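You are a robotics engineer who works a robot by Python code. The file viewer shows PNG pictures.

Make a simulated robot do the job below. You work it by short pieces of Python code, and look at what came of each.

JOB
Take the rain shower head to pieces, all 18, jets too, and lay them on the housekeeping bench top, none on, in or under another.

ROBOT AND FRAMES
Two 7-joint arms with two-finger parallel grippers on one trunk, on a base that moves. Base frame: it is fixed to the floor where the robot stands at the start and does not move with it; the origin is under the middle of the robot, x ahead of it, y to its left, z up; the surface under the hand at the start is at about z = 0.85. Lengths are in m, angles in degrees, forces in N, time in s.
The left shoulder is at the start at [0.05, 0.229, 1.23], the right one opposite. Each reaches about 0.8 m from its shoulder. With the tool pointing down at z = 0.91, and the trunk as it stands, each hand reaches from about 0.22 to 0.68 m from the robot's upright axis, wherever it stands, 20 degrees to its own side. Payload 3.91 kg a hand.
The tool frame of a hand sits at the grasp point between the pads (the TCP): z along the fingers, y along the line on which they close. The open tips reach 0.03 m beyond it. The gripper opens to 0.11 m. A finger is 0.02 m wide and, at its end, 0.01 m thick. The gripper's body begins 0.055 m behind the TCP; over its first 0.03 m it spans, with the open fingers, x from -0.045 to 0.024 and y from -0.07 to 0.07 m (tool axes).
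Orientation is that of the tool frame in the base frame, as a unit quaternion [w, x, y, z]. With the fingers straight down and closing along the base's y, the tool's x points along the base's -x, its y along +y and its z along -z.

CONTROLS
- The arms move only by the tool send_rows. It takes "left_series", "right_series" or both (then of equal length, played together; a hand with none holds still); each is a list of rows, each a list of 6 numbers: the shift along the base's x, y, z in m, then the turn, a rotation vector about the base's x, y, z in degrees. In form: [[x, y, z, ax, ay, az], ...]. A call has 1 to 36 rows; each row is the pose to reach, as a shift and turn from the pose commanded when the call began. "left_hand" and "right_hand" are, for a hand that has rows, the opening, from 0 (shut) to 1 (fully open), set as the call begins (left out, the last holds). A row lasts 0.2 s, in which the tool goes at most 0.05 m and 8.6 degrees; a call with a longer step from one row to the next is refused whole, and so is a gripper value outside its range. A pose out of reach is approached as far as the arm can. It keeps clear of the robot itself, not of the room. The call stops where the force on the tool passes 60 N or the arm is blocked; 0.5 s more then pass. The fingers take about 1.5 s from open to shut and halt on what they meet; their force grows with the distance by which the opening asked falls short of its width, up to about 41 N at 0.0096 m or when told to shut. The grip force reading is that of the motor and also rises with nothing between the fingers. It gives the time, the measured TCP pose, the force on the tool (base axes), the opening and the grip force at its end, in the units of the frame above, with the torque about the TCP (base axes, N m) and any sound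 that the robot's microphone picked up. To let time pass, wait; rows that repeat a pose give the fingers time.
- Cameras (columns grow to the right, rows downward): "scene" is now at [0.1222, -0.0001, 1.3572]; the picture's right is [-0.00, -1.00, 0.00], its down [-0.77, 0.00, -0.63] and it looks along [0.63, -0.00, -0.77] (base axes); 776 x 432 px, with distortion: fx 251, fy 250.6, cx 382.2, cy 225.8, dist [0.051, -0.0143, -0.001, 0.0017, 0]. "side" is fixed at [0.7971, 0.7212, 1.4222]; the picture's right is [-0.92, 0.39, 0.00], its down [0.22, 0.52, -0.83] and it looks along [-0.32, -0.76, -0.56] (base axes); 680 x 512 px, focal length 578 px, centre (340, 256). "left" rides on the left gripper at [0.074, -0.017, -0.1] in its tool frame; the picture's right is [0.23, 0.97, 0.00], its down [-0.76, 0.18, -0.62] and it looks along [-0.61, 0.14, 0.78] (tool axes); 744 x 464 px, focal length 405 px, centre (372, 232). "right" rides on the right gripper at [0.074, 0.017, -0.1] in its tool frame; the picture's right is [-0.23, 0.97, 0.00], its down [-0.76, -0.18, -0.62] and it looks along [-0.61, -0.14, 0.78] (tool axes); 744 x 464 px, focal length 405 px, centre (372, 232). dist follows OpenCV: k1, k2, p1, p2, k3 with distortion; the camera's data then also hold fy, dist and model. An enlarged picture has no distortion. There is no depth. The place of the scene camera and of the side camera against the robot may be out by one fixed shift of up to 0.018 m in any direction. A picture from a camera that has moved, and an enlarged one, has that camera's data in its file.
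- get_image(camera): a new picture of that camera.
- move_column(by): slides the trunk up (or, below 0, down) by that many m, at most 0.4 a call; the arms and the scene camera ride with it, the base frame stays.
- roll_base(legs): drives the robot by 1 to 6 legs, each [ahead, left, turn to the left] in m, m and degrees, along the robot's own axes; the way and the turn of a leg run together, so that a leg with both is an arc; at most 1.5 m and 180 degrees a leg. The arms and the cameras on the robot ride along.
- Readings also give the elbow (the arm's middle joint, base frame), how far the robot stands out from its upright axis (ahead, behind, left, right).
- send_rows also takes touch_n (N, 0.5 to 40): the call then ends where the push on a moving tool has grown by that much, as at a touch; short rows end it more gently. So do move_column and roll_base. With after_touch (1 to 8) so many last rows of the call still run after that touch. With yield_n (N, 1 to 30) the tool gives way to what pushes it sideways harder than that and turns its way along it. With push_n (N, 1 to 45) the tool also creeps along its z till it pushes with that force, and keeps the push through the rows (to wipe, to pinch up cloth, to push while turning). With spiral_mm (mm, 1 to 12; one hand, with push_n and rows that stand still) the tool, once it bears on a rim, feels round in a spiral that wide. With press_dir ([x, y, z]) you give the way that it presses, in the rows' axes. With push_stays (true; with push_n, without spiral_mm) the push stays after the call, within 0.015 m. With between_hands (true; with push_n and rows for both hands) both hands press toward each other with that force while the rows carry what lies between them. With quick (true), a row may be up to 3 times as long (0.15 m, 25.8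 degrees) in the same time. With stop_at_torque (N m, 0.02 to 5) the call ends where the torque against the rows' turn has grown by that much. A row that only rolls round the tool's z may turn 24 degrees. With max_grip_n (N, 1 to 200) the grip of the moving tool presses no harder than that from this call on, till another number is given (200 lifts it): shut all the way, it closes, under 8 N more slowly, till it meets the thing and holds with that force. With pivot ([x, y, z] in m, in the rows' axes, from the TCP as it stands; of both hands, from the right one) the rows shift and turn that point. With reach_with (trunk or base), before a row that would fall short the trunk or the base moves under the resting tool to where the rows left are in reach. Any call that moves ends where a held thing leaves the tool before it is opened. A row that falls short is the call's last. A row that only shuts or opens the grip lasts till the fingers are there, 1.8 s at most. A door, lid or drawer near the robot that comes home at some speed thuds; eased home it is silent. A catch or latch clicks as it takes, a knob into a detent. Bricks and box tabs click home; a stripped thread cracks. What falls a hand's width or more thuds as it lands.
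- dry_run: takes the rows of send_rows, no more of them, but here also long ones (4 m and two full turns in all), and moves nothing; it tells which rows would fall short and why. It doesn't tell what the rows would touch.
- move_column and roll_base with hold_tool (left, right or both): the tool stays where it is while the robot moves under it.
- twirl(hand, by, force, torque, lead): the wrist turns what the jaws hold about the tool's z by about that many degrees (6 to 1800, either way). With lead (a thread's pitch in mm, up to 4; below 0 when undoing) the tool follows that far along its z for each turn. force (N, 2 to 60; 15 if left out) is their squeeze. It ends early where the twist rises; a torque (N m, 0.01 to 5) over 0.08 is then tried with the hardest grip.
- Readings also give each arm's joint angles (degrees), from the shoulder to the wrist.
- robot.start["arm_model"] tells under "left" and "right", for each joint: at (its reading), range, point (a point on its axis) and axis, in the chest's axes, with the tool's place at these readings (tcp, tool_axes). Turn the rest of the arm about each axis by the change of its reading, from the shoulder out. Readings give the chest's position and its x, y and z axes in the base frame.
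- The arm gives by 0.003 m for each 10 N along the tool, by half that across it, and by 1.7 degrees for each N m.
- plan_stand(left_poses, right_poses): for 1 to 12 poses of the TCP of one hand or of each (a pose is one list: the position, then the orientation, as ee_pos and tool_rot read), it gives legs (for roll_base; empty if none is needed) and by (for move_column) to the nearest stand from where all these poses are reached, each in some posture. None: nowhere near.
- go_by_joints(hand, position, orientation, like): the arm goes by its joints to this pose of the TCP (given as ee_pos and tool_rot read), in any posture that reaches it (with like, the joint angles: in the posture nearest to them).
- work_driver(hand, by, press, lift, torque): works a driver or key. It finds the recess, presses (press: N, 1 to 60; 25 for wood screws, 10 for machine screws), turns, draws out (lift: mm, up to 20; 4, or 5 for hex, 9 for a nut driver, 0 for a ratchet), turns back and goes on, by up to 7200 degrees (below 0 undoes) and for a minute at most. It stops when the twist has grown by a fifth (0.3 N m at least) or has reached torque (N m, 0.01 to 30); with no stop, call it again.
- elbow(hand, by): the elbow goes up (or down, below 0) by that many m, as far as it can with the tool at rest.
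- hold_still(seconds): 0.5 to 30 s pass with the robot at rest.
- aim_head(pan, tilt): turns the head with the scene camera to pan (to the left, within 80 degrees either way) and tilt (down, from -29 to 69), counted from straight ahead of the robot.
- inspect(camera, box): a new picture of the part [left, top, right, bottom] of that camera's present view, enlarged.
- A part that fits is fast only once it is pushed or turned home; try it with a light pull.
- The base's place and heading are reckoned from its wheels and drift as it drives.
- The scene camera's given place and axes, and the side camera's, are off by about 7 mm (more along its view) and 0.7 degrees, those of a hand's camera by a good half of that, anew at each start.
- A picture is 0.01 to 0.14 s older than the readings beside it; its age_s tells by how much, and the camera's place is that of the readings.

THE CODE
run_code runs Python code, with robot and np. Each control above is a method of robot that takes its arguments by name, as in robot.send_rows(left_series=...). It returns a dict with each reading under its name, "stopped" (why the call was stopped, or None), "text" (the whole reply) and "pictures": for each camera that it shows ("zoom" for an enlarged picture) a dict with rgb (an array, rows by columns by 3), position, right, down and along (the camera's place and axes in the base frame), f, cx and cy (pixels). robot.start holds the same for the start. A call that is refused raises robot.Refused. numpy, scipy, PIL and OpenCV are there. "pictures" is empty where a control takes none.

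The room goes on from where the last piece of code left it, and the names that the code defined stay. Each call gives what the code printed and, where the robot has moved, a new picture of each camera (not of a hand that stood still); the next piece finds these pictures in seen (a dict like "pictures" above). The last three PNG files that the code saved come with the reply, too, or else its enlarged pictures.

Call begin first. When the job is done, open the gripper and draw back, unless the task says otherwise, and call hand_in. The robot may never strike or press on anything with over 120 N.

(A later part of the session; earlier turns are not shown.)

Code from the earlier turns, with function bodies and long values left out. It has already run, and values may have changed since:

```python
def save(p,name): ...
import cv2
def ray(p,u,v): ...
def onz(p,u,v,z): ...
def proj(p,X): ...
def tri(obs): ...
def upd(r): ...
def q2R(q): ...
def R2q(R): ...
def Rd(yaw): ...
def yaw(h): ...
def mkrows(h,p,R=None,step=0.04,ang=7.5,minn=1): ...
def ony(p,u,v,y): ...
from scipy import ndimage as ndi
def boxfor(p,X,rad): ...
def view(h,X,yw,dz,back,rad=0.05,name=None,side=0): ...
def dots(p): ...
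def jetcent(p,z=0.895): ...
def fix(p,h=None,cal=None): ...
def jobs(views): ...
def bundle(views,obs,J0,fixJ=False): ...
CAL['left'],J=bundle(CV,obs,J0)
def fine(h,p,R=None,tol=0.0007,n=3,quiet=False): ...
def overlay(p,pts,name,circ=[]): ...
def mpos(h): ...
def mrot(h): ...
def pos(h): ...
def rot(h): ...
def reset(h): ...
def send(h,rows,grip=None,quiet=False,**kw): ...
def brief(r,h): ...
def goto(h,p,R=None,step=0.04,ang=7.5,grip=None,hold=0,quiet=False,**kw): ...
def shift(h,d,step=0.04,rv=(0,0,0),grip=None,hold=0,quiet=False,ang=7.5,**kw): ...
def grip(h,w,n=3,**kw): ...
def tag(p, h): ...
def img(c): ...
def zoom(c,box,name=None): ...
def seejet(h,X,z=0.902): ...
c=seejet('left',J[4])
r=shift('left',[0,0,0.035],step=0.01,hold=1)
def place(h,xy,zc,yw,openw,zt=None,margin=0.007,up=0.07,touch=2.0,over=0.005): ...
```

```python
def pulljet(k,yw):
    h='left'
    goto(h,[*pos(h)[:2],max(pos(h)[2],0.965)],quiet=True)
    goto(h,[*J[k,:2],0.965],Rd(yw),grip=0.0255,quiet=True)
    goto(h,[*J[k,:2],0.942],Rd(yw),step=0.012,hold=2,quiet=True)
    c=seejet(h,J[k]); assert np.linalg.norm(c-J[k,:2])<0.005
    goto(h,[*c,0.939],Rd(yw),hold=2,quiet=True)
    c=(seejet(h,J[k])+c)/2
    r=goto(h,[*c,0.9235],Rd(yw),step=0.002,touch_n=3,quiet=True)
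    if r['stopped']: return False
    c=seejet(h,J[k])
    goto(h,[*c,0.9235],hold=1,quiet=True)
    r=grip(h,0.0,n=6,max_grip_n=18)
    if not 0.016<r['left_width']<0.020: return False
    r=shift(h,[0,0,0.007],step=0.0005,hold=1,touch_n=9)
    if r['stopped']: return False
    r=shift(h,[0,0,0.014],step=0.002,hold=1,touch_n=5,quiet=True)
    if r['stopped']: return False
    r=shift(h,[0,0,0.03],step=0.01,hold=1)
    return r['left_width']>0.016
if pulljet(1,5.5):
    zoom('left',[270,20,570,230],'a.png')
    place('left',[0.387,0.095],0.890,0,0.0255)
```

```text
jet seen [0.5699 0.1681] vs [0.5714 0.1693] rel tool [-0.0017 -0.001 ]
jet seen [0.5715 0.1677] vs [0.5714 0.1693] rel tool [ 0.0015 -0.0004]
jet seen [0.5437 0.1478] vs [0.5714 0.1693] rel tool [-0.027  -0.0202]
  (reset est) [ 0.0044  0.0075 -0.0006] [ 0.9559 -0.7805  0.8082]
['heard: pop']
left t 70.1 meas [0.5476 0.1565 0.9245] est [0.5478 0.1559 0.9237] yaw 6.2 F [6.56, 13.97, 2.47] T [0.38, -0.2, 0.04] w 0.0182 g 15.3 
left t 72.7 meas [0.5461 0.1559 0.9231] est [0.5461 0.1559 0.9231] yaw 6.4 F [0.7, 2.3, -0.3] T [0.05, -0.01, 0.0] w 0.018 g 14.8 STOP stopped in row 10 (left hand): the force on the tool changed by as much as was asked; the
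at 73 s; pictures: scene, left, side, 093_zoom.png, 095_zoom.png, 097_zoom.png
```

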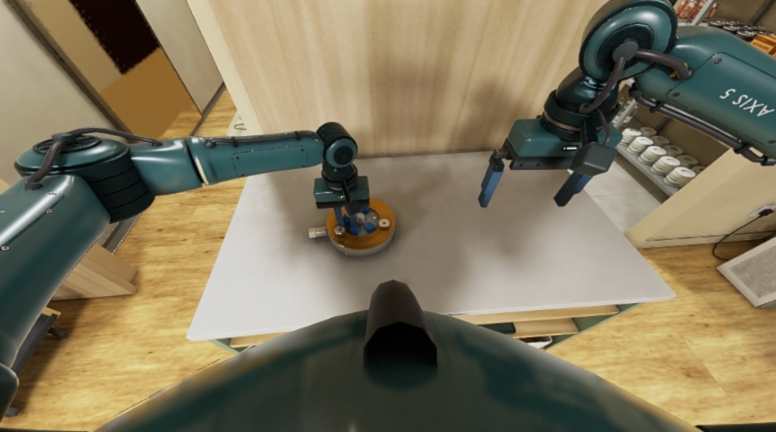

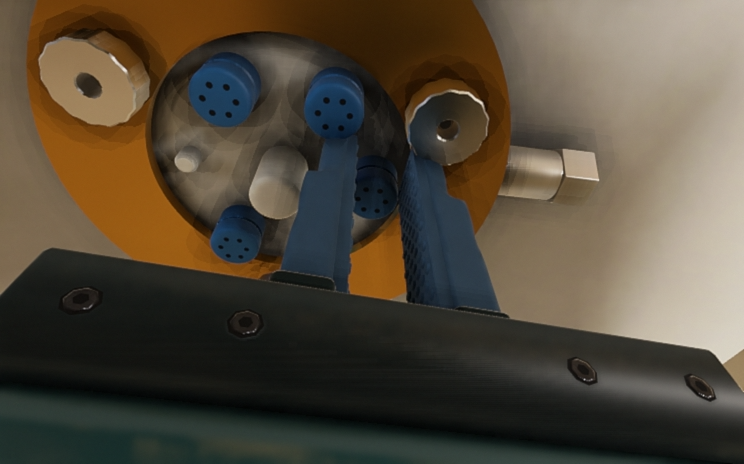

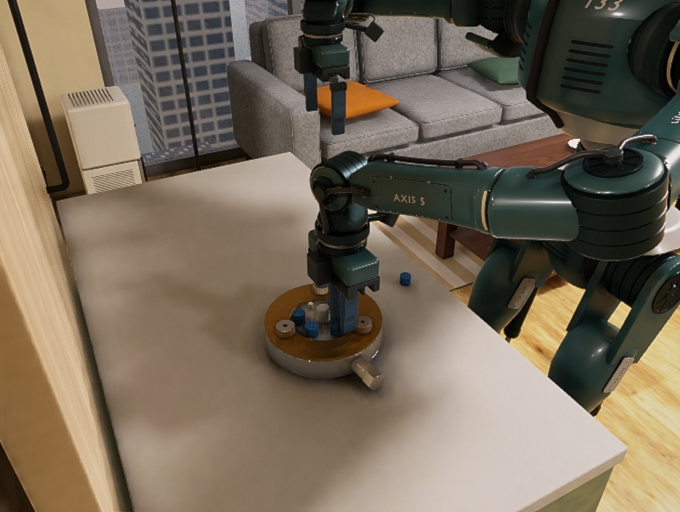

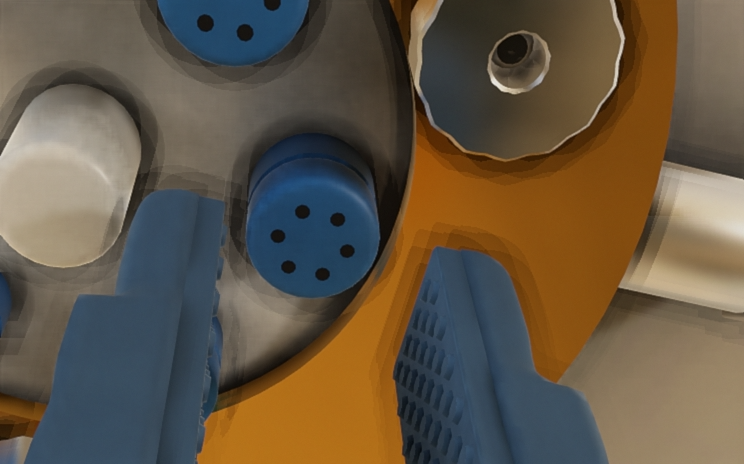

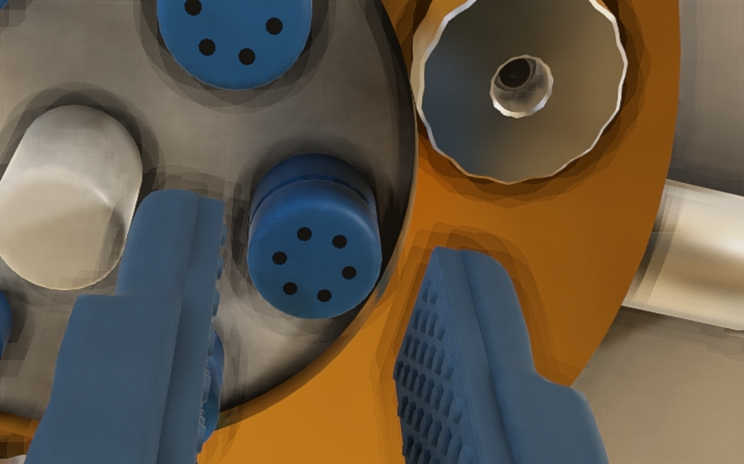

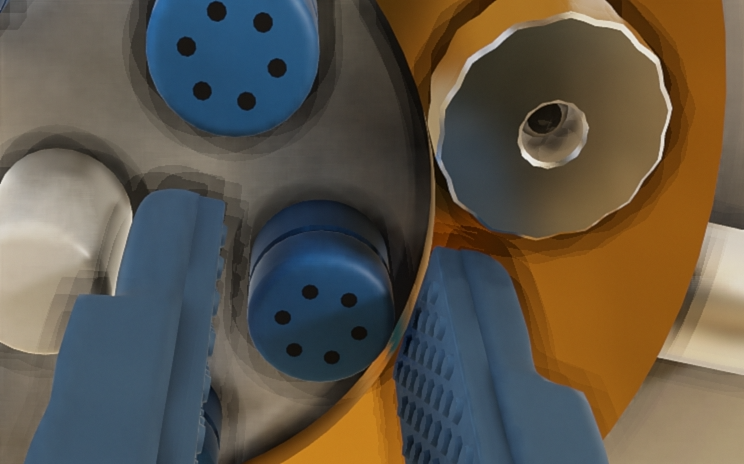

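```python
r=upd(robot.hold_still(seconds=0.6)); print(r['text'])
zoom('left',[230,40,530,270],'a.png')
zoom('side',[260,260,400,395],'b.png')
zoom('scene',[305,185,400,260],'c.png')
```

```text
clock: 73.3
left_ee_pos: [0.5461, 0.1559, 0.9231]
left_tool_rot: [0.003, -0.056, 0.998, 0.012]
left_wrist_force: [0.2, 1.6, -0.3]
left_mean force: [0.5, 1.66, -0.03]
left_torque: [0.05, 0.04, 0.0]
left_width: 0.018
left_finger_force: 15.0
left_joint angles: [77.8, 23.1, -94.3, 82.3, 78.8, -80.6, 67.2]
left_elbow: [0.385, 0.3968, 1.1752]
right_ee_pos: [0.4479, -0.1533, 1.1]
right_tool_rot: [0.001, 0.0, 1.0, -0.003]
right_wrist_force: [0.1, -0.5, 0.5]
right_mean force: [0.5, -0.27, -0.02]
right_torque: [0.0, -0.01, 0.02]
right_width: 0.1101
right_finger_force: 0.0
right_joint angles: [81.3, 53.4, -69.0, 116.6, -88.6, 105.0, -117.7]
right_elbow: [0.297, -0.4027, 1.2129]
trunk travel left (down, up): [-0.455, 0.048]
robot x, y, heading: [0.0457, 0.0661, 0.1]
stands out: [0.545, 0.295, 0.396, 0.534]
chest position: [0.0461, 0.0647, 1.2361]
chest axes: [[1.0, -0.0007, 0.0], [0.0007, 1.0, -0.0001], [0.0, 0.0001, 1.0]]
head pan, tilt: [-0.1, 50.7]
stops so far: 1
at 73 s; pictures: scene, side, a.png, b.png, c.png
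```

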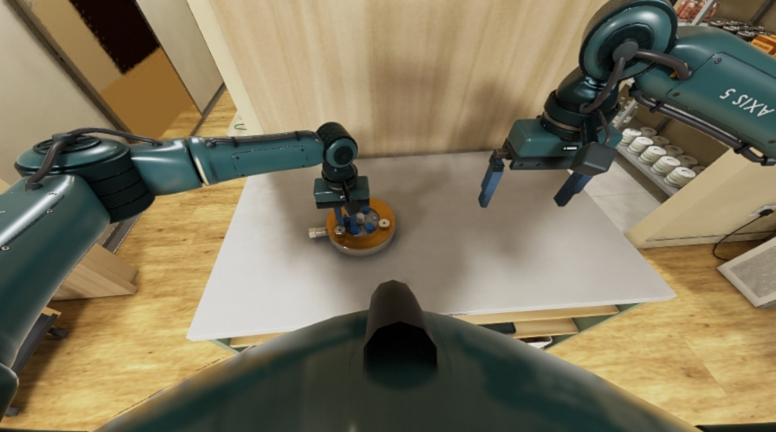

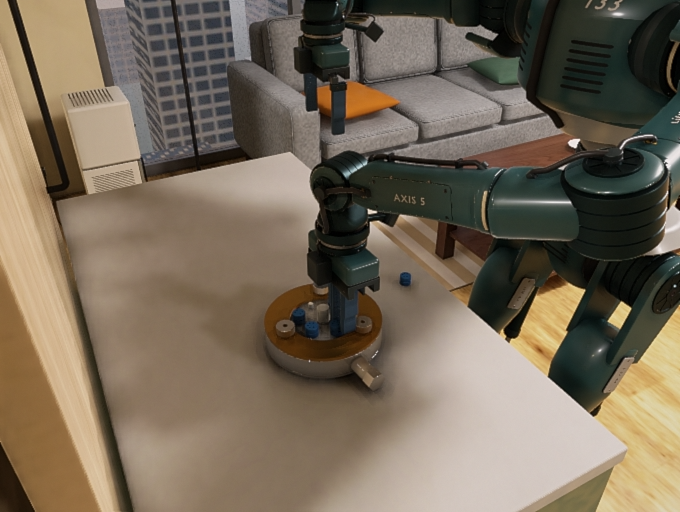

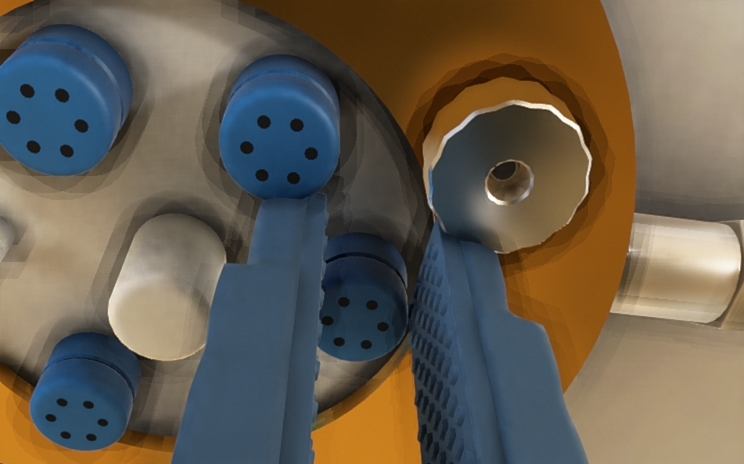

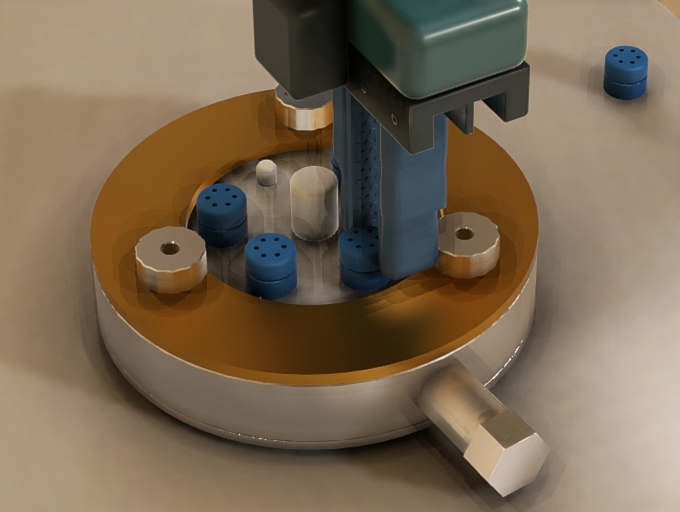

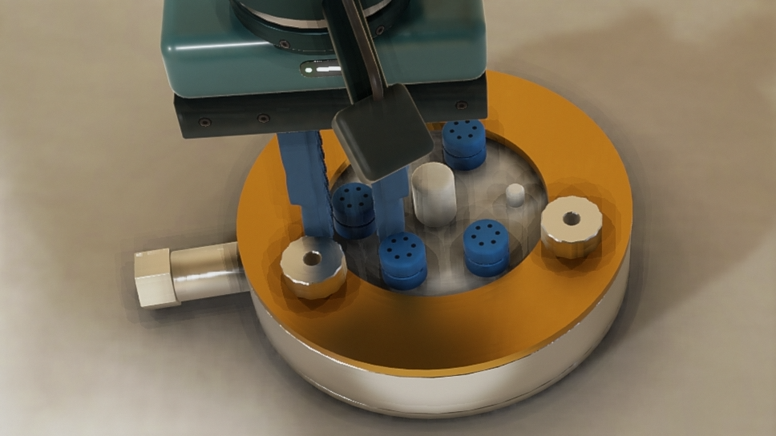

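```python
reset('left')
r=send('left',[[0,0,0,0,0,0],[0.0005,0,0,0,0,0],[0.0015,0,0,0,0,0],[0.0025,0,0,0,0,0],[0.0025,0,0,0,0,0]],grip=0.023)
r=shift('left',[0.004,0.0,0],step=0.001,touch_n=3,hold=1)
zoom('left',[230,40,530,270],'a.png')
r=shift('left',[0,0,0.02],step=0.002,touch_n=3,hold=1)
if not r['stopped']:
    goto('left',[0.535,0.125,0.965],Rd(0),hold=2,grip=0.06)
    p=zoom('left',[230,40,530,290],'b.png')
    for c,uv in jetcent(p,0.902): print(c,uv)
```

```text
left t 74.4 meas [0.5483 0.1542 0.9243] est [0.5484 0.1551 0.9237] yaw 6.4 F [-1.0, -1.2, 0.0] T [0.0, 0.01, -0.02] w 0.0227 g 0.1 
left t 75.6 meas [0.5526 0.1535 0.9259] est [0.5525 0.1545 0.9244] yaw 6.4 F [0.0, 0.1, 0.4] T [0.03, -0.01, 0.04] w 0.0227 g 0.0 
left t 78.1 meas [0.5533 0.1545 0.9442] est [0.5527 0.1545 0.9444] yaw 6.4 F [-0.9, -0.8, -0.1] T [0.0, -0.01, 0.01] w 0.0227 g 0.1 
left t 79.1 meas [0.5352 0.1232 0.9652] est [0.535  0.1246 0.965 ] yaw -0.0 F [-0.15, -0.65, 0.21] T [0.0, 0.0, 0.04] w 0.06 g 0.0 
[0.5966 0.1135] [278.0344 352.2622]
[0.5365 0.1012] [267.5994 142.8651]
[0.5895 0.1483] [404.2163 354.9591]
[0.5295 0.1361] [421.5859 146.8995]
[0.556  0.1592] [479.4914 262.7904]
at 79 s; pictures: scene, left, side, a.png, b.png
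```

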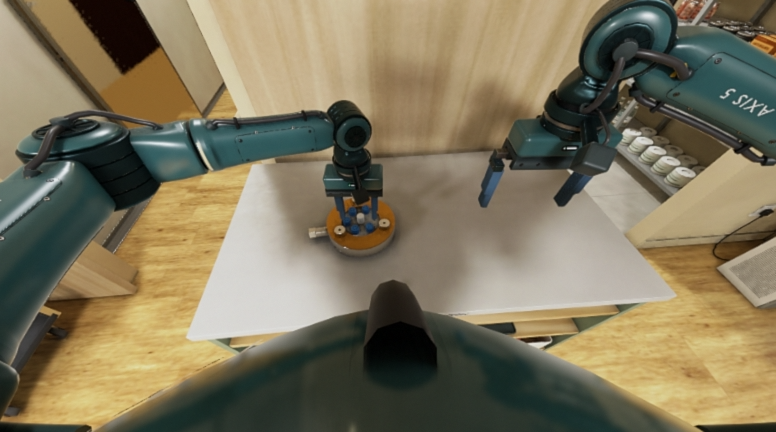

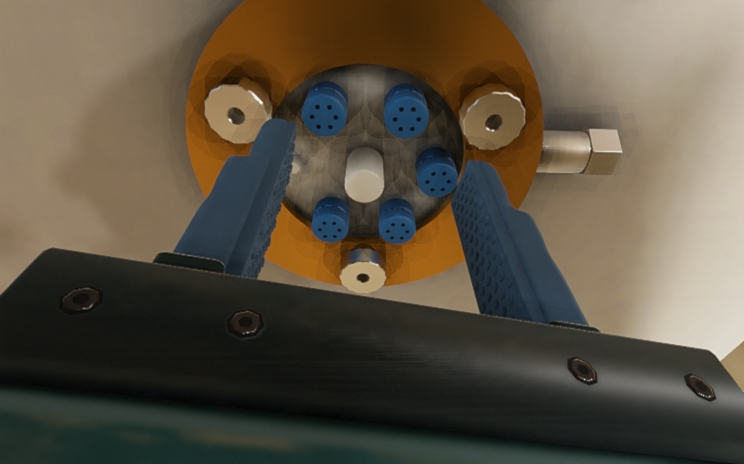

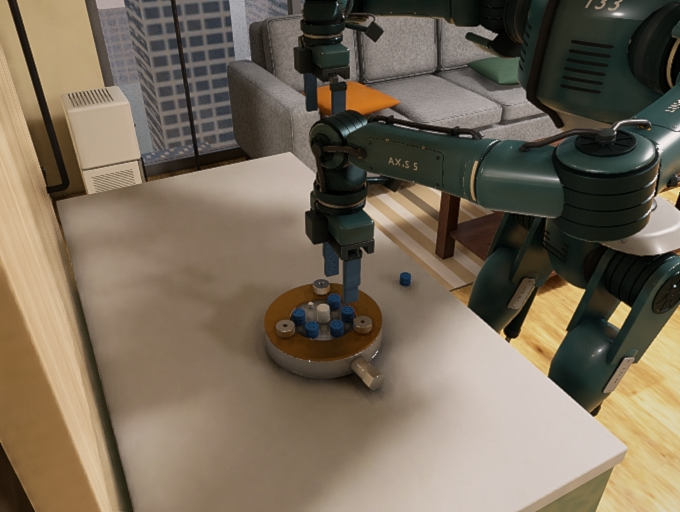

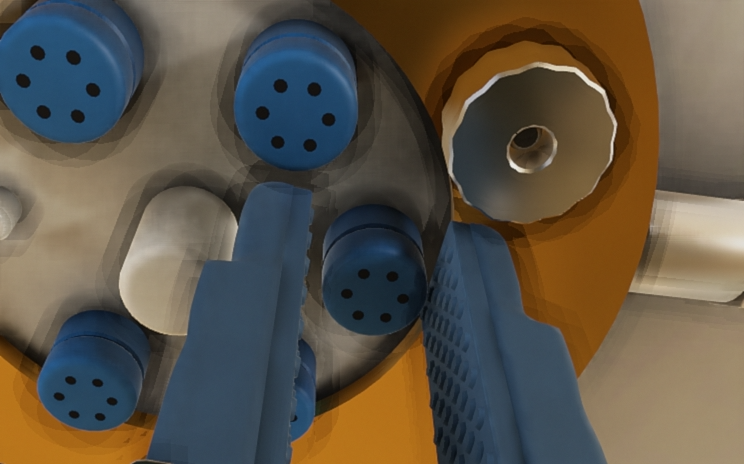

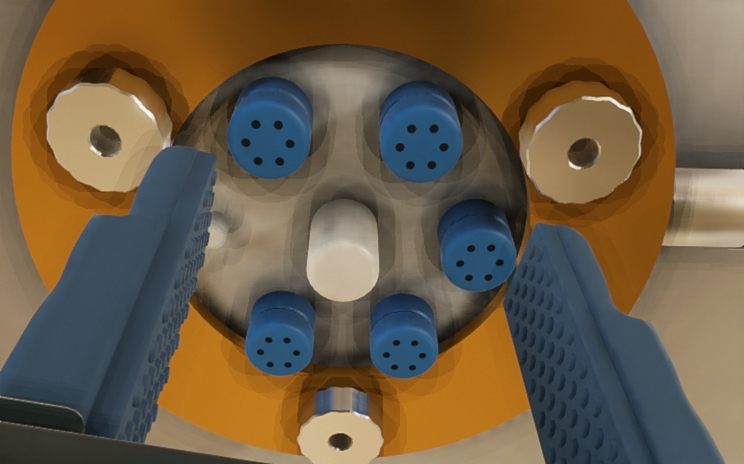

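```python
C=np.array([0.5630,0.1247,0.902]); A0=41.4
def ring(r,a): return C+r*np.array([np.cos(np.radians(a)),np.sin(np.radians(a)),0])
J=np.array([ring(0.0353,A0+60*k) for k in range(6)]); print(J)
def dots(p):
    im=cv2.GaussianBlur(p['rgb'].astype(np.float32),(0,0),1.0)
    b=im[...,2]; cl=cv2.morphologyEx(b,cv2.MORPH_CLOSE,cv2.getStructuringElement(cv2.MORPH_ELLIPSE,(27,27)))
    clr=cv2.morphologyEx(im[...,0],cv2.MORPH_CLOSE,cv2.getStructuringElement(cv2.MORPH_ELLIPSE,(27,27)))
    m=(b<0.6*cl)&(cl>1.4*clr+5)
    lab,n=ndi.label(m); out=[]
    for i,s in enumerate(ndi.find_objects(lab)):
        mm=lab[s]==i+1; hh,ww=mm.shape
        if 8<mm.sum()<400 and max(hh,ww)<26 and mm.sum()>0.6*hh*ww and max(hh,ww)<2*min(hh,ww):
            out.append(np.array(ndi.center_of_mass(mm))[::-1]+[s[1].start,s[0].start])
    return np.array(out)
def seejet(h,X,z=0.902,tol=0.004):
    p=zoom(h,[270,60,530,230])
    js=[j for j in jetcent(p,z) if np.linalg.norm(j[0]-X[:2])<tol]
    if not js: print('jet not seen'); return None
    c=js[0][0]; print('jet seen',c,'rel tool',c-pos(h)[:2]); return c
def pulljet(k,yw):
    h='left'
    goto(h,[*pos(h)[:2],max(pos(h)[2],0.965)],quiet=True)
    goto(h,[*J[k,:2],0.965],Rd(yw),grip=0.0255,quiet=True)
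    goto(h,[*J[k,:2],0.942],Rd(yw),step=0.012,hold=2,quiet=True)
    c=seejet(h,J[k],tol=0.005)
    if c is None: return False
    goto(h,[*c,0.939],Rd(yw),hold=2,quiet=True)
    c2=seejet(h,c,tol=0.004)
    if c2 is None: return False
    c=(c+c2)/2
    r=goto(h,[*c,0.9235],Rd(yw),step=0.002,touch_n=3,quiet=True)
    if r['stopped']: return False
    c2=seejet(h,pos(h),tol=0.003)
    if c2 is not None:
        r=goto(h,[*c2,0.9235],step=0.001,hold=1,quiet=True,touch_n=3)
        if r['stopped']: return False
    r=grip(h,0.0,n=6,max_grip_n=18)
    if not 0.016<r['left_width']<0.020: return False
    r=shift(h,[0,0,0.007],step=0.0005,hold=1,touch_n=9)
    if r['stopped']: return False
    r=shift(h,[0,0,0.014],step=0.002,hold=1,touch_n=5,quiet=True)
    if r['stopped']: return False
    r=shift(h,[0,0,0.03],step=0.01,hold=1)
    return r['left_width']>0.016
if pulljet(1,11.4):
    zoom('left',[270,20,570,230],'a.png')
    place('left',[0.387,0.095],0.890,0,0.0255)
```

```text
[[0.5895 0.148  0.902 ]
 [0.556  0.1593 0.902 ]
 [0.5295 0.136  0.902 ]
 [0.5365 0.1014 0.902 ]
 [0.57   0.0901 0.902 ]
 [0.5965 0.1134 0.902 ]]
jet seen [0.5582 0.1571] rel tool [ 0.0024 -0.0021]
jet seen [0.5562 0.1565] rel tool [-0.002  -0.0006]
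jet seen [0.5557 0.1567] rel tool [-0.0017 -0.0002]
left t 86.9 meas [0.5552 0.1575 0.9231] est [0.5554 0.1569 0.9233] yaw 11.5 F [0.06, 0.08, 0.11] T [-0.02, 0.02, 0.0] w 0.0177 g 16.0 
left t 90.1 meas [0.5553 0.1568 0.9293] est [0.5554 0.1569 0.9301] yaw 11.5 F [0.5, 0.0, -0.4] T [-0.02, -0.04, -0.01] w 0.0177 g 15.8 
left t 93.1 meas [0.554  0.1564 0.9745] est [0.5551 0.1567 0.9745] yaw 11.5 F [0.1, -0.1, 0.4] T [-0.01, 0.01, -0.03] w 0.0177 g 15.5 
left t 98.7 meas [0.3871 0.0955 0.8891] est [0.3871 0.0955 0.8891] yaw 0.0 F [-0.5, 1.1, 0.5] T [0.0, 0.01, 0.01] w 0.0177 g 16.1 STOP stopped in row 9 (left hand): the force on the tool changed by as much as was asked; the c
at 102 s; pictures: scene, left, side, a.png
```

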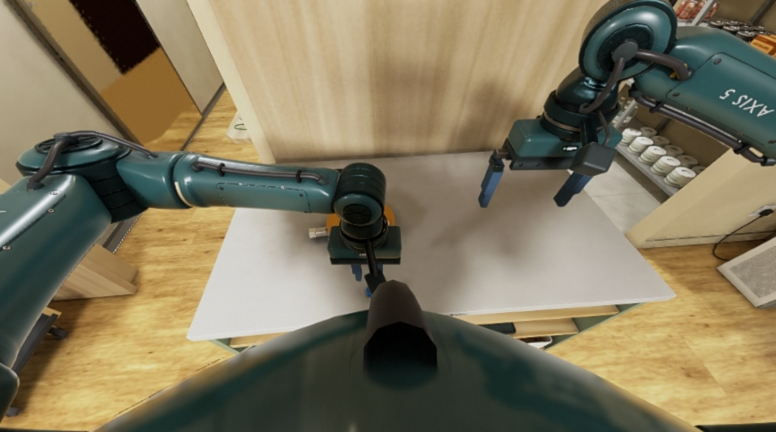

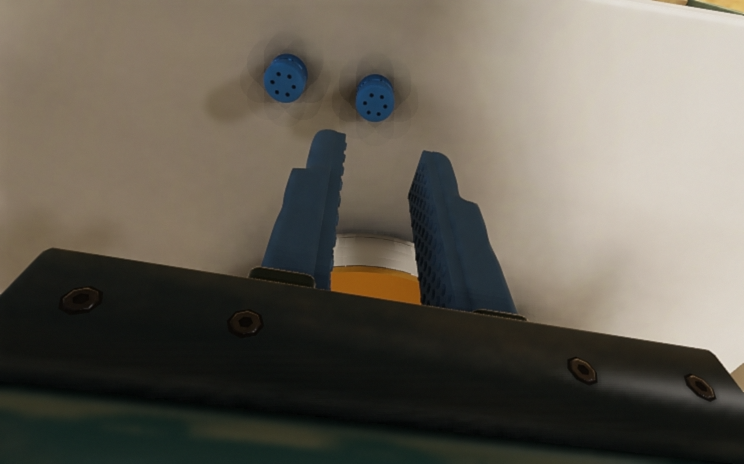

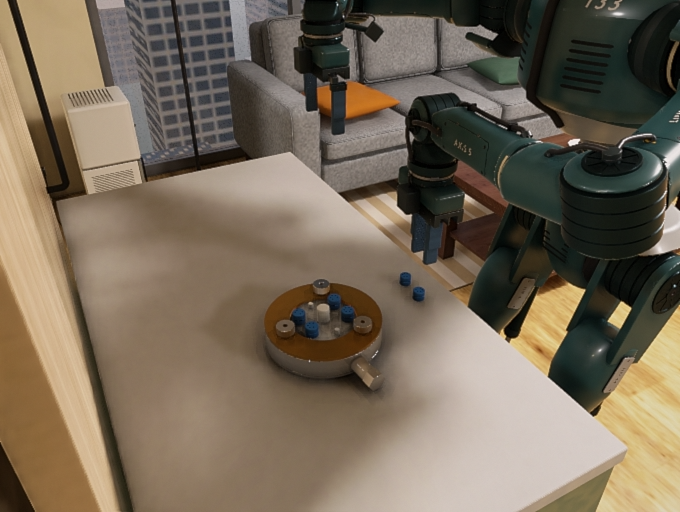

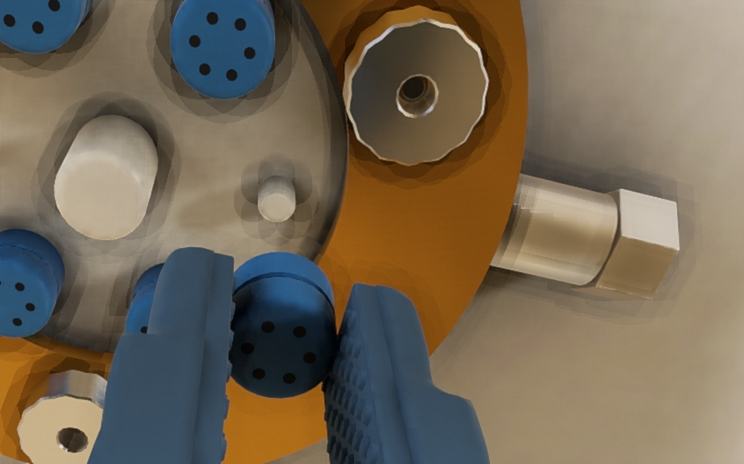

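```python
for k,xy in [(0,[0.384,0.14]),(3,[0.381,0.185])]:
    if not pulljet(k,-48.6): print('halt',k); break
    zoom('left',[270,20,570,230],'j%d.png'%k)
    if not place('left',xy,0.890,0,0.0255): break
```

```text
jet seen [0.5909 0.1474] rel tool [ 0.0018 -0.0006]
jet seen [0.59  0.148] rel tool [-0.0008  0.0009]
jet seen [0.5896 0.1452] rel tool [-0.001  -0.0027]
left t 110.8 meas [0.5897 0.1441 0.9224] est [0.5896 0.145  0.9233] yaw -48.5 F [1.75, 1.27, 0.27] T [0.04, -0.04, -0.01] w 0.0178 g 15.8 
['heard: pop']
left t 114.0 meas [0.5891 0.1456 0.9289] est [0.5895 0.1451 0.93  ] yaw -48.5 F [-0.3, 2.0, 0.3] T [0.08, 0.0, 0.02] w 0.0178 g 15.8 
left t 116.8 meas [0.5897 0.1463 0.9735] est [0.5896 0.1452 0.9739] yaw -48.6 F [0.4, -0.7, 0.2] T [0.02, 0.02, 0.0] w 0.0178 g 16.1 
left t 122.4 meas [0.3845 0.1401 0.8884] est [0.3845 0.1401 0.8884] yaw -0.2 F [0.2, 0.4, 0.2] T [-0.02, 0.02, 0.01] w 0.0178 g 15.0 STOP stopped in row 10 (left hand): the force on the tool changed by as much as was asked; the 
jet seen [0.5379 0.102 ] rel tool [0.0017 0.0007]
jet seen [0.5375 0.1006] rel tool [-0.0002 -0.0015]
jet seen [0.537  0.1002] rel tool [-0.0005 -0.0011]
left t 134.5 meas [0.5372 0.0992 0.9234] est [0.5371 0.0999 0.9234] yaw -48.6 F [0.14, 0.18, -0.09] T [-0.01, 0.0, -0.02] w 0.0178 g 15.2 
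['heard: pop']
left t 137.7 meas [0.5368 0.0997 0.9303] est [0.537  0.0998 0.9304] yaw -48.6 F [-0.3, -0.8, 0.5] T [0.02, 0.01, -0.01] w 0.0178 g 15.0 
left t 140.5 meas [0.536  0.0983 0.975 ] est [0.5368 0.0996 0.9746] yaw -48.6 F [0.5, 0.8, -0.1] T [0.05, -0.02, 0.01] w 0.0178 g 15.3 
left t 146.2 meas [0.381  0.1851 0.8896] est [0.381  0.1851 0.8896] yaw 0.1 F [0.1, -0.1, -0.1] T [0.01, -0.02, 0.01] w 0.0178 g 15.7 STOP stopped in row 10 (left hand): the force on the tool changed by as much as was asked; the
at 149 s; pictures: scene, left, side, j0.png, j3.png
```

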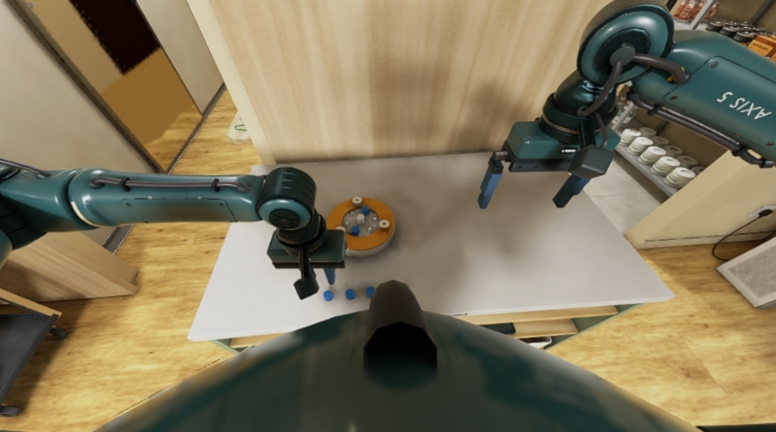

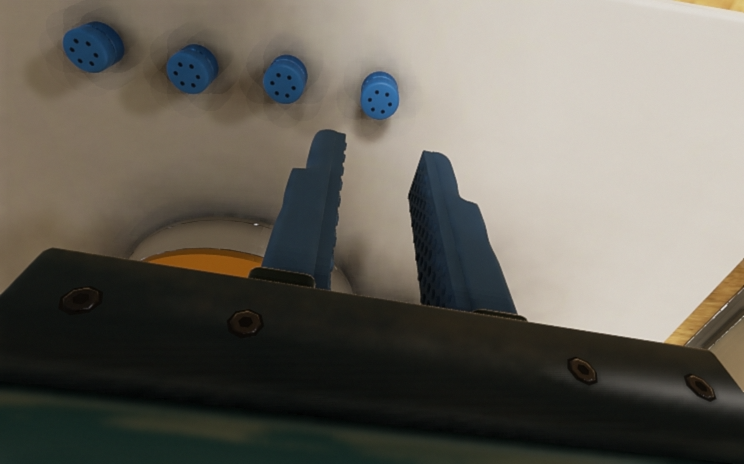

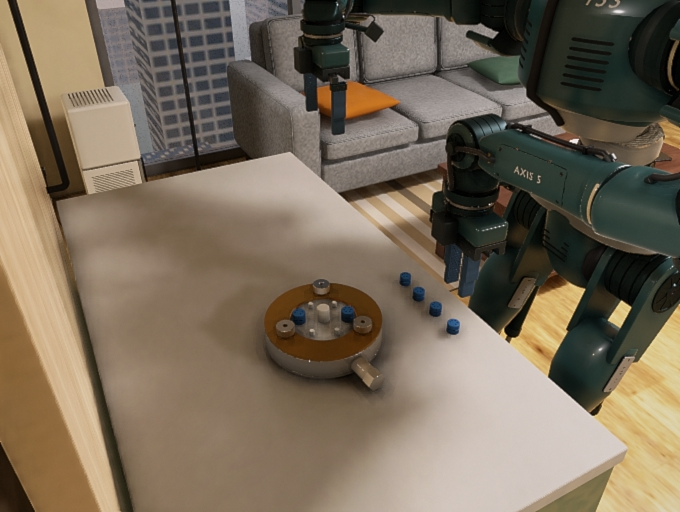

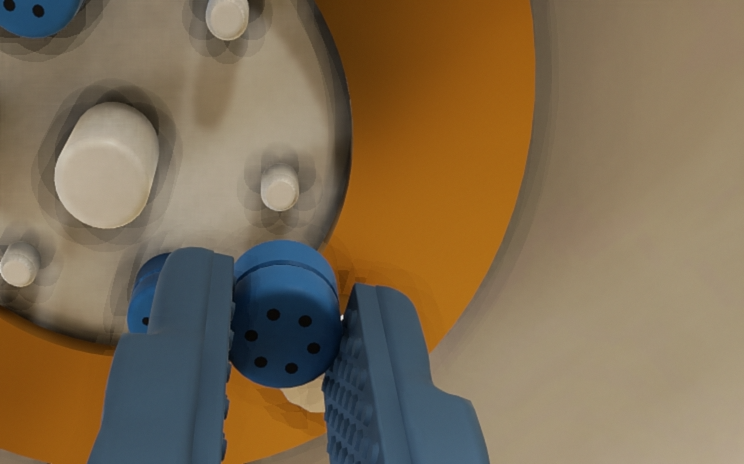

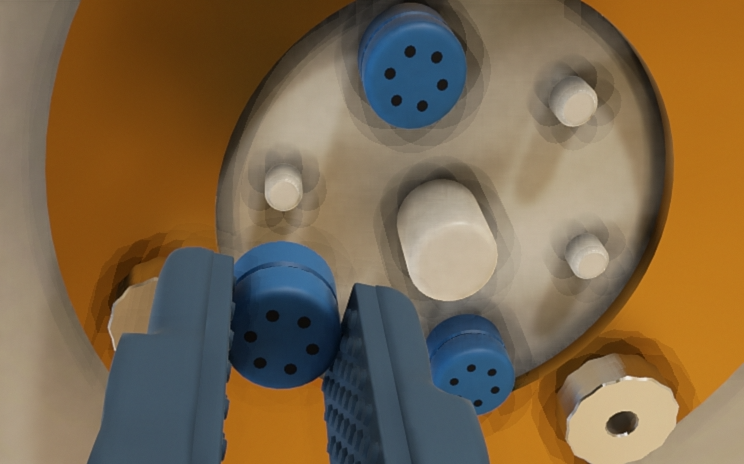

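```python
t=robot.dry_run(left_series=mkrows('left',[*J[5,:2],0.965],Rd(71.4)))['text']; print(t)
if 'fall short' not in t or 'no row' in t:
    for k,xy in [(5,[0.378,0.23]),(2,[0.375,0.275])]:
        if not pulljet(k,71.4): print('halt',k); break
        zoom('left',[270,20,570,230],'j%d.png'%k)
        if not place('left',xy,0.890,0,0.0255): break
```

```text
every row is in reach
jet seen [0.5978 0.1138] rel tool [0.0014 0.0007]
jet seen [0.5976 0.1114] rel tool [-0.0003 -0.0024]
jet seen [0.5971 0.1108] rel tool [-0.0007 -0.002 ]
left t 158.5 meas [0.5962 0.1113 0.9239] est [0.5969 0.1109 0.9236] yaw 71.4 F [-2.36, 0.83, 0.48] T [0.05, 0.03, -0.01] w 0.0181 g 15.2 
['heard: pop']
left t 161.7 meas [0.5964 0.1115 0.932 ] est [0.5968 0.111  0.9309] yaw 71.4 F [-1.1, -0.8, -1.1] T [0.02, -0.01, -0.02] w 0.0181 g 15.0 
left t 164.6 meas [0.5977 0.1113 0.9732] est [0.5971 0.111  0.9746] yaw 71.4 F [-0.8, 0.1, 0.3] T [-0.04, -0.01, -0.02] w 0.0181 g 14.7 
left t 170.9 meas [0.3781 0.23   0.89  ] est [0.3781 0.23   0.89  ] yaw 0.0 F [0.0, 0.5, -0.3] T [-0.04, -0.01, 0.02] w 0.0181 g 15.2 STOP stopped in row 10 (left hand): the force on the tool changed by as much as was asked; the 
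jet seen [0.5311 0.1335] rel tool [ 0.0016 -0.0027]
jet seen [0.5319 0.1342] rel tool [0.0008 0.0006]
jet seen [0.5318 0.1343] rel tool [0.0004 0.0005]
left t 183.3 meas [0.5293 0.1344 0.9242] est [0.5312 0.1343 0.924 ] yaw 71.3 F [-2.06, 0.46, 0.25] T [-0.02, -0.03, 0.04] w 0.0178 g 15.4 
['heard: pop']
left t 186.5 meas [0.5314 0.1345 0.9308] est [0.5312 0.1343 0.9309] yaw 71.3 F [-1.6, 0.5, -0.1] T [0.01, 0.1, 0.01] w 0.0178 g 15.0 
left t 189.3 meas [0.5318 0.1334 0.9757] est [0.5313 0.1342 0.9753] yaw 71.3 F [-0.3, -0.2, 0.5] T [0.0, 0.01, 0.02] w 0.0178 g 15.1 
left t 195.2 meas [0.3746 0.2758 0.8896] est [0.3746 0.2758 0.8896] yaw 0.1 F [-0.6, 0.6, 0.0] T [0.0, 0.01, -0.05] w 0.0178 g 14.7 STOP stopped in row 8 (left hand): the force on the tool changed by as much as was asked; the c
at 199 s; pictures: scene, left, side, j5.png, j2.png
```

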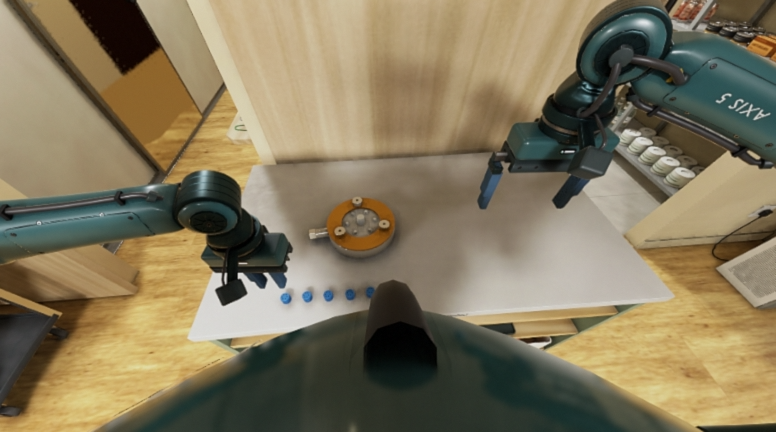

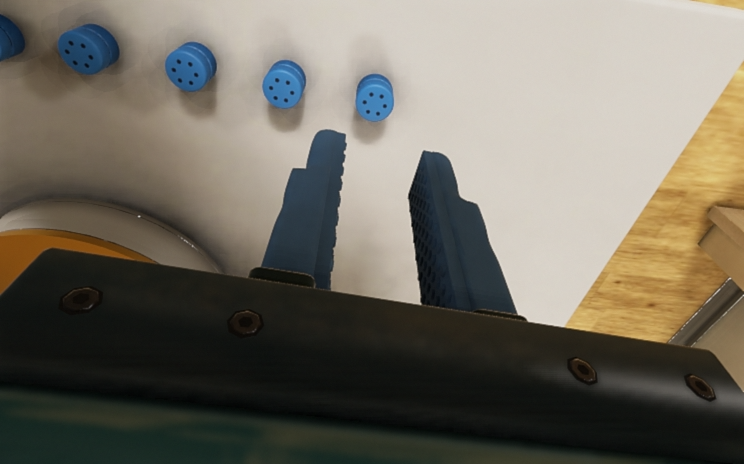

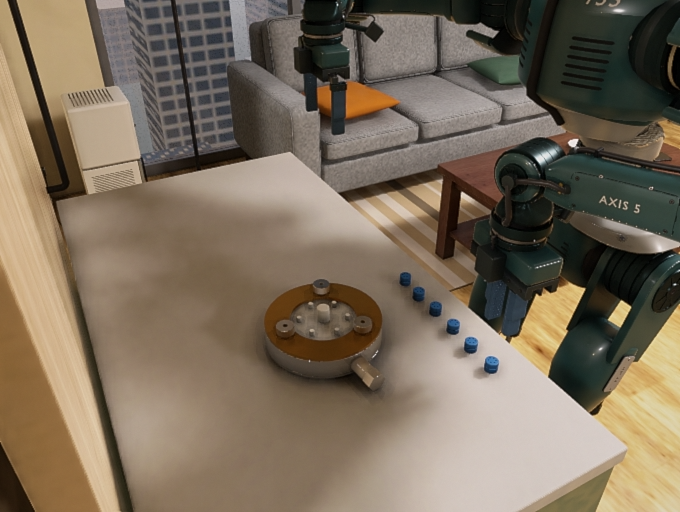

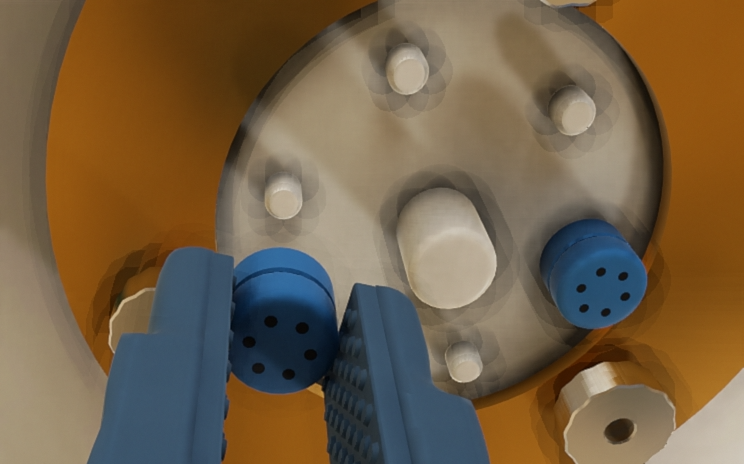

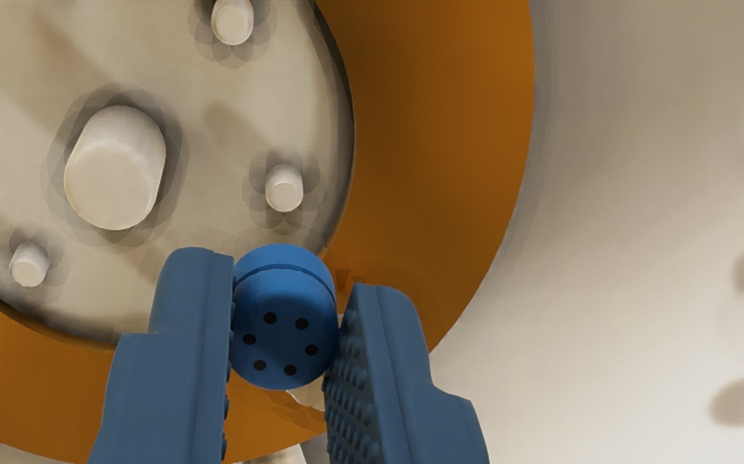

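```python
N=[ring(0.063,11.4+120*k)+[0,0,0.0015] for k in range(3)]; print(N)
goto('left',[0.40,0.25,0.98],quiet=True)
goto('left',[0.505,0.125,0.99],Rd(0),grip=0.11,hold=4)
p=zoom('left',[170,10,570,300])
overlay(p,N,'a.png',[(n,0.0135) for n in N]+[(C*[1,1,0]+[0,0,0.889],0.087),(C*[1,1,0]+[0,0,0.889],0.047)])
zoom('side',[258,270,392,395],'b.png')
zoom('side',[335,300,395,360],'c.png')
```

```text
[array([0.6248, 0.1372, 0.9035]), array([0.5213, 0.172 , 0.9035]), array([0.5429, 0.065 , 0.9035])]
left t 201.2 meas [0.5068 0.1224 0.9896] est [0.5054 0.1245 0.9899] yaw 0.0 F [0.22, -0.15, -0.04] T [0.02, 0.0, -0.01] w 0.1096 g 0.0
at 201 s; pictures: scene, left, side, a.png, b.png, c.png
```

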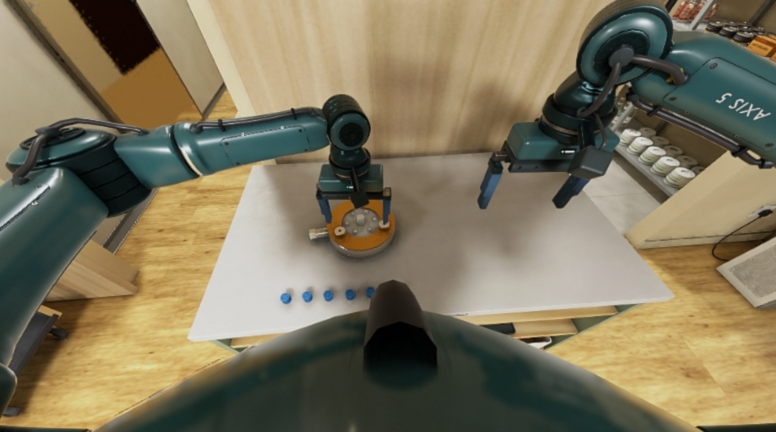

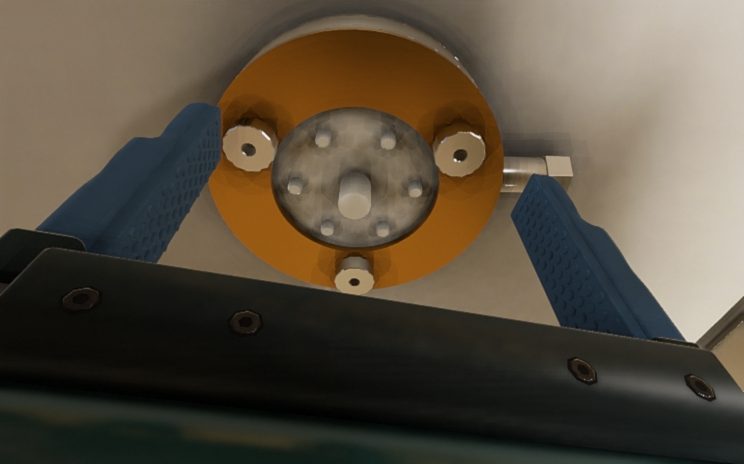

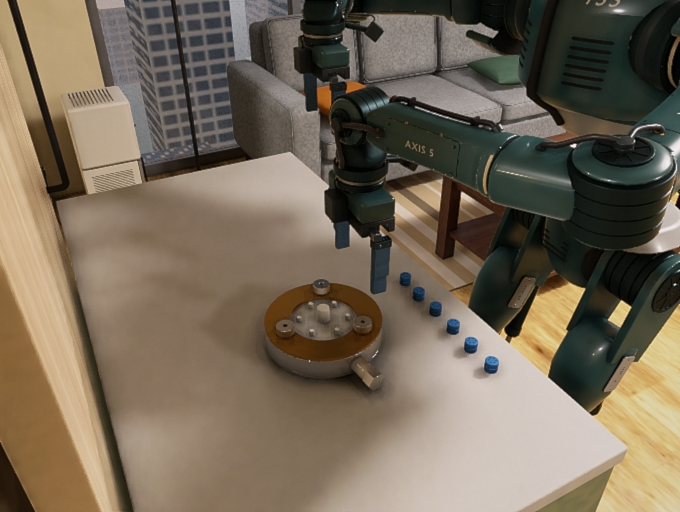

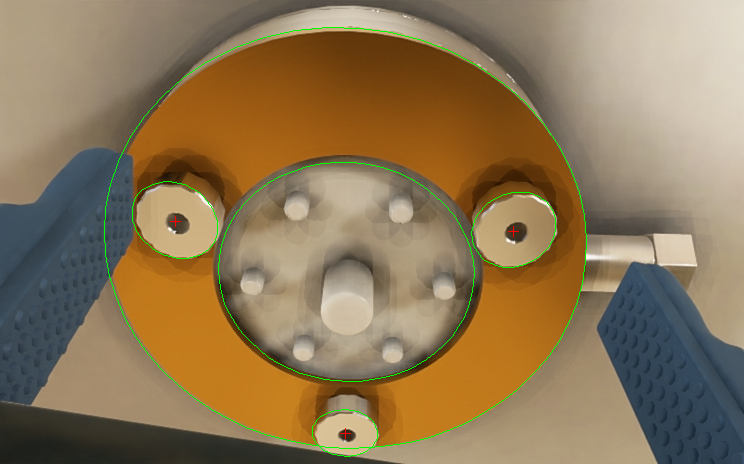

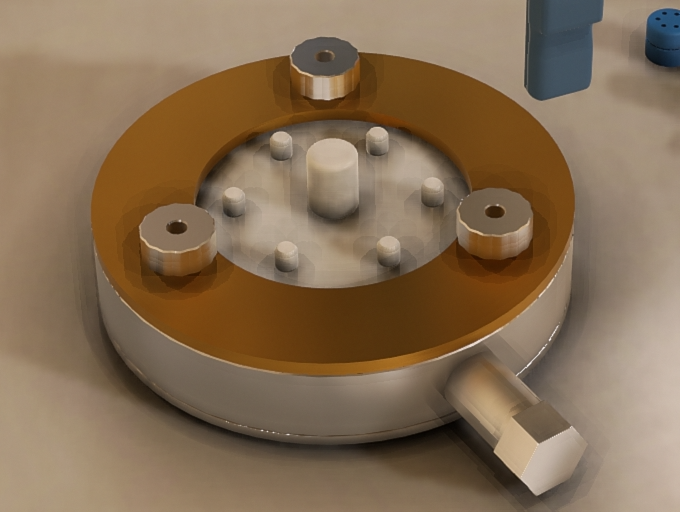

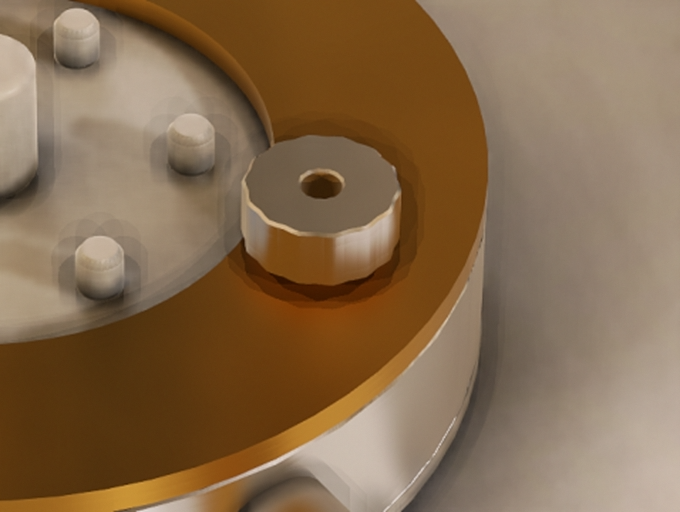

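```python
def projN(p,X):
    d=X-np.array(p['position']); z=d@p['along']
    return np.stack([p['cx']+p['f']*(d@p['right'])/z,p['cy']+p['f']*(d@p['down'])/z],-1)
def circscore(p,im,X,r,d=0.0006,ang=None):
    a=np.linspace(0,2*np.pi,96,endpoint=False) if ang is None else ang
    U=np.stack([np.cos(a),np.sin(a),0*a],-1)
    def samp(rr):
        P=projN(p,X+rr*U); ok=(P[:,0]>1)&(P[:,0]<im.shape[1]-2)&(P[:,1]>1)&(P[:,1]<im.shape[0]-2)
        return cv2.remap(im,P[None,:,0].astype(np.float32),P[None,:,1].astype(np.float32),cv2.INTER_LINEAR)[0],ok
    (a1,o1),(a2,o2)=samp(r-d),samp(r+d)
    return (np.sqrt(np.linalg.norm(a1-a2,axis=-1))*(o1&o2)).mean()
def fitc(p,X,rs,rng=0.004,st=0.00025):
    im=cv2.GaussianBlur(p['rgb'].astype(np.float32),(0,0),1.2)
    best=(-1,None)
    for dx in np.arange(-rng,rng+1e-9,st):
        for dy in np.arange(-rng,rng+1e-9,st):
            Y=np.array(X)+[dx,dy,0]
            s=sum(w*circscore(p,im,Y,r) for r,w in rs)
            if s>best[0]: best=(s,Y)
    return best[1]
def seenut(X,name=None):
    p=zoom('left',[270,60,530,230])
    Y=fitc(p,X,[(0.0132,1),(0.0034,0.5)])
    print('nut seen',Y,'rel tool',(Y-pos('left'))[:2])
    if name: overlay(p,[Y],name,[(Y,0.0132),(Y,0.0034)])
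    return Y
goto('right',[0.42,-0.26,1.10],Rd(0),quiet=True)
X=N[2]
goto('left',[*X[:2],0.965],Rd(0),grip=0.037,hold=2,quiet=True)
goto('left',[*X[:2],0.94],Rd(0),step=0.01,hold=2)
Y=seenut(X,'a.png')
goto('left',[*Y[:2],0.937],Rd(0),hold=2)
Y=seenut(Y)
r=goto('left',[*Y[:2],0.918],Rd(0),step=0.001,touch_n=2.5)
Y=seenut(Y,'b.png')
zoom('side',[270,240,380,340],'c.png')
```

```text
left t 205.0 meas [0.5435 0.064  0.9405] est [0.543  0.0648 0.9401] yaw -0.0 F [0.11, -0.12, -0.36] T [-0.02, -0.04, -0.02] w 0.0575 g 0.2 
nut seen [0.5422 0.0657 0.9035] rel tool [-0.0009  0.0009]
left t 206.2 meas [0.5415 0.0644 0.9372] est [0.542  0.0655 0.937 ] yaw -0.0 F [-0.04, -0.01, 0.28] T [-0.02, -0.03, 0.0] w 0.0365 g 0.1 
nut seen [0.5447 0.066  0.9035] rel tool [0.0026 0.0005]
left t 210.6 meas [0.545  0.0673 0.9187] est [0.5447 0.0663 0.9181] yaw -0.0 F [0.7, 0.4, 0.7] T [0.02, -0.01, 0.0] w 0.0365 g 0.0 
nut seen [0.5439 0.0632 0.9035] rel tool [-0.0008 -0.003 ]
at 211 s; pictures: scene, right, left, side, a.png, b.png, c.png
```

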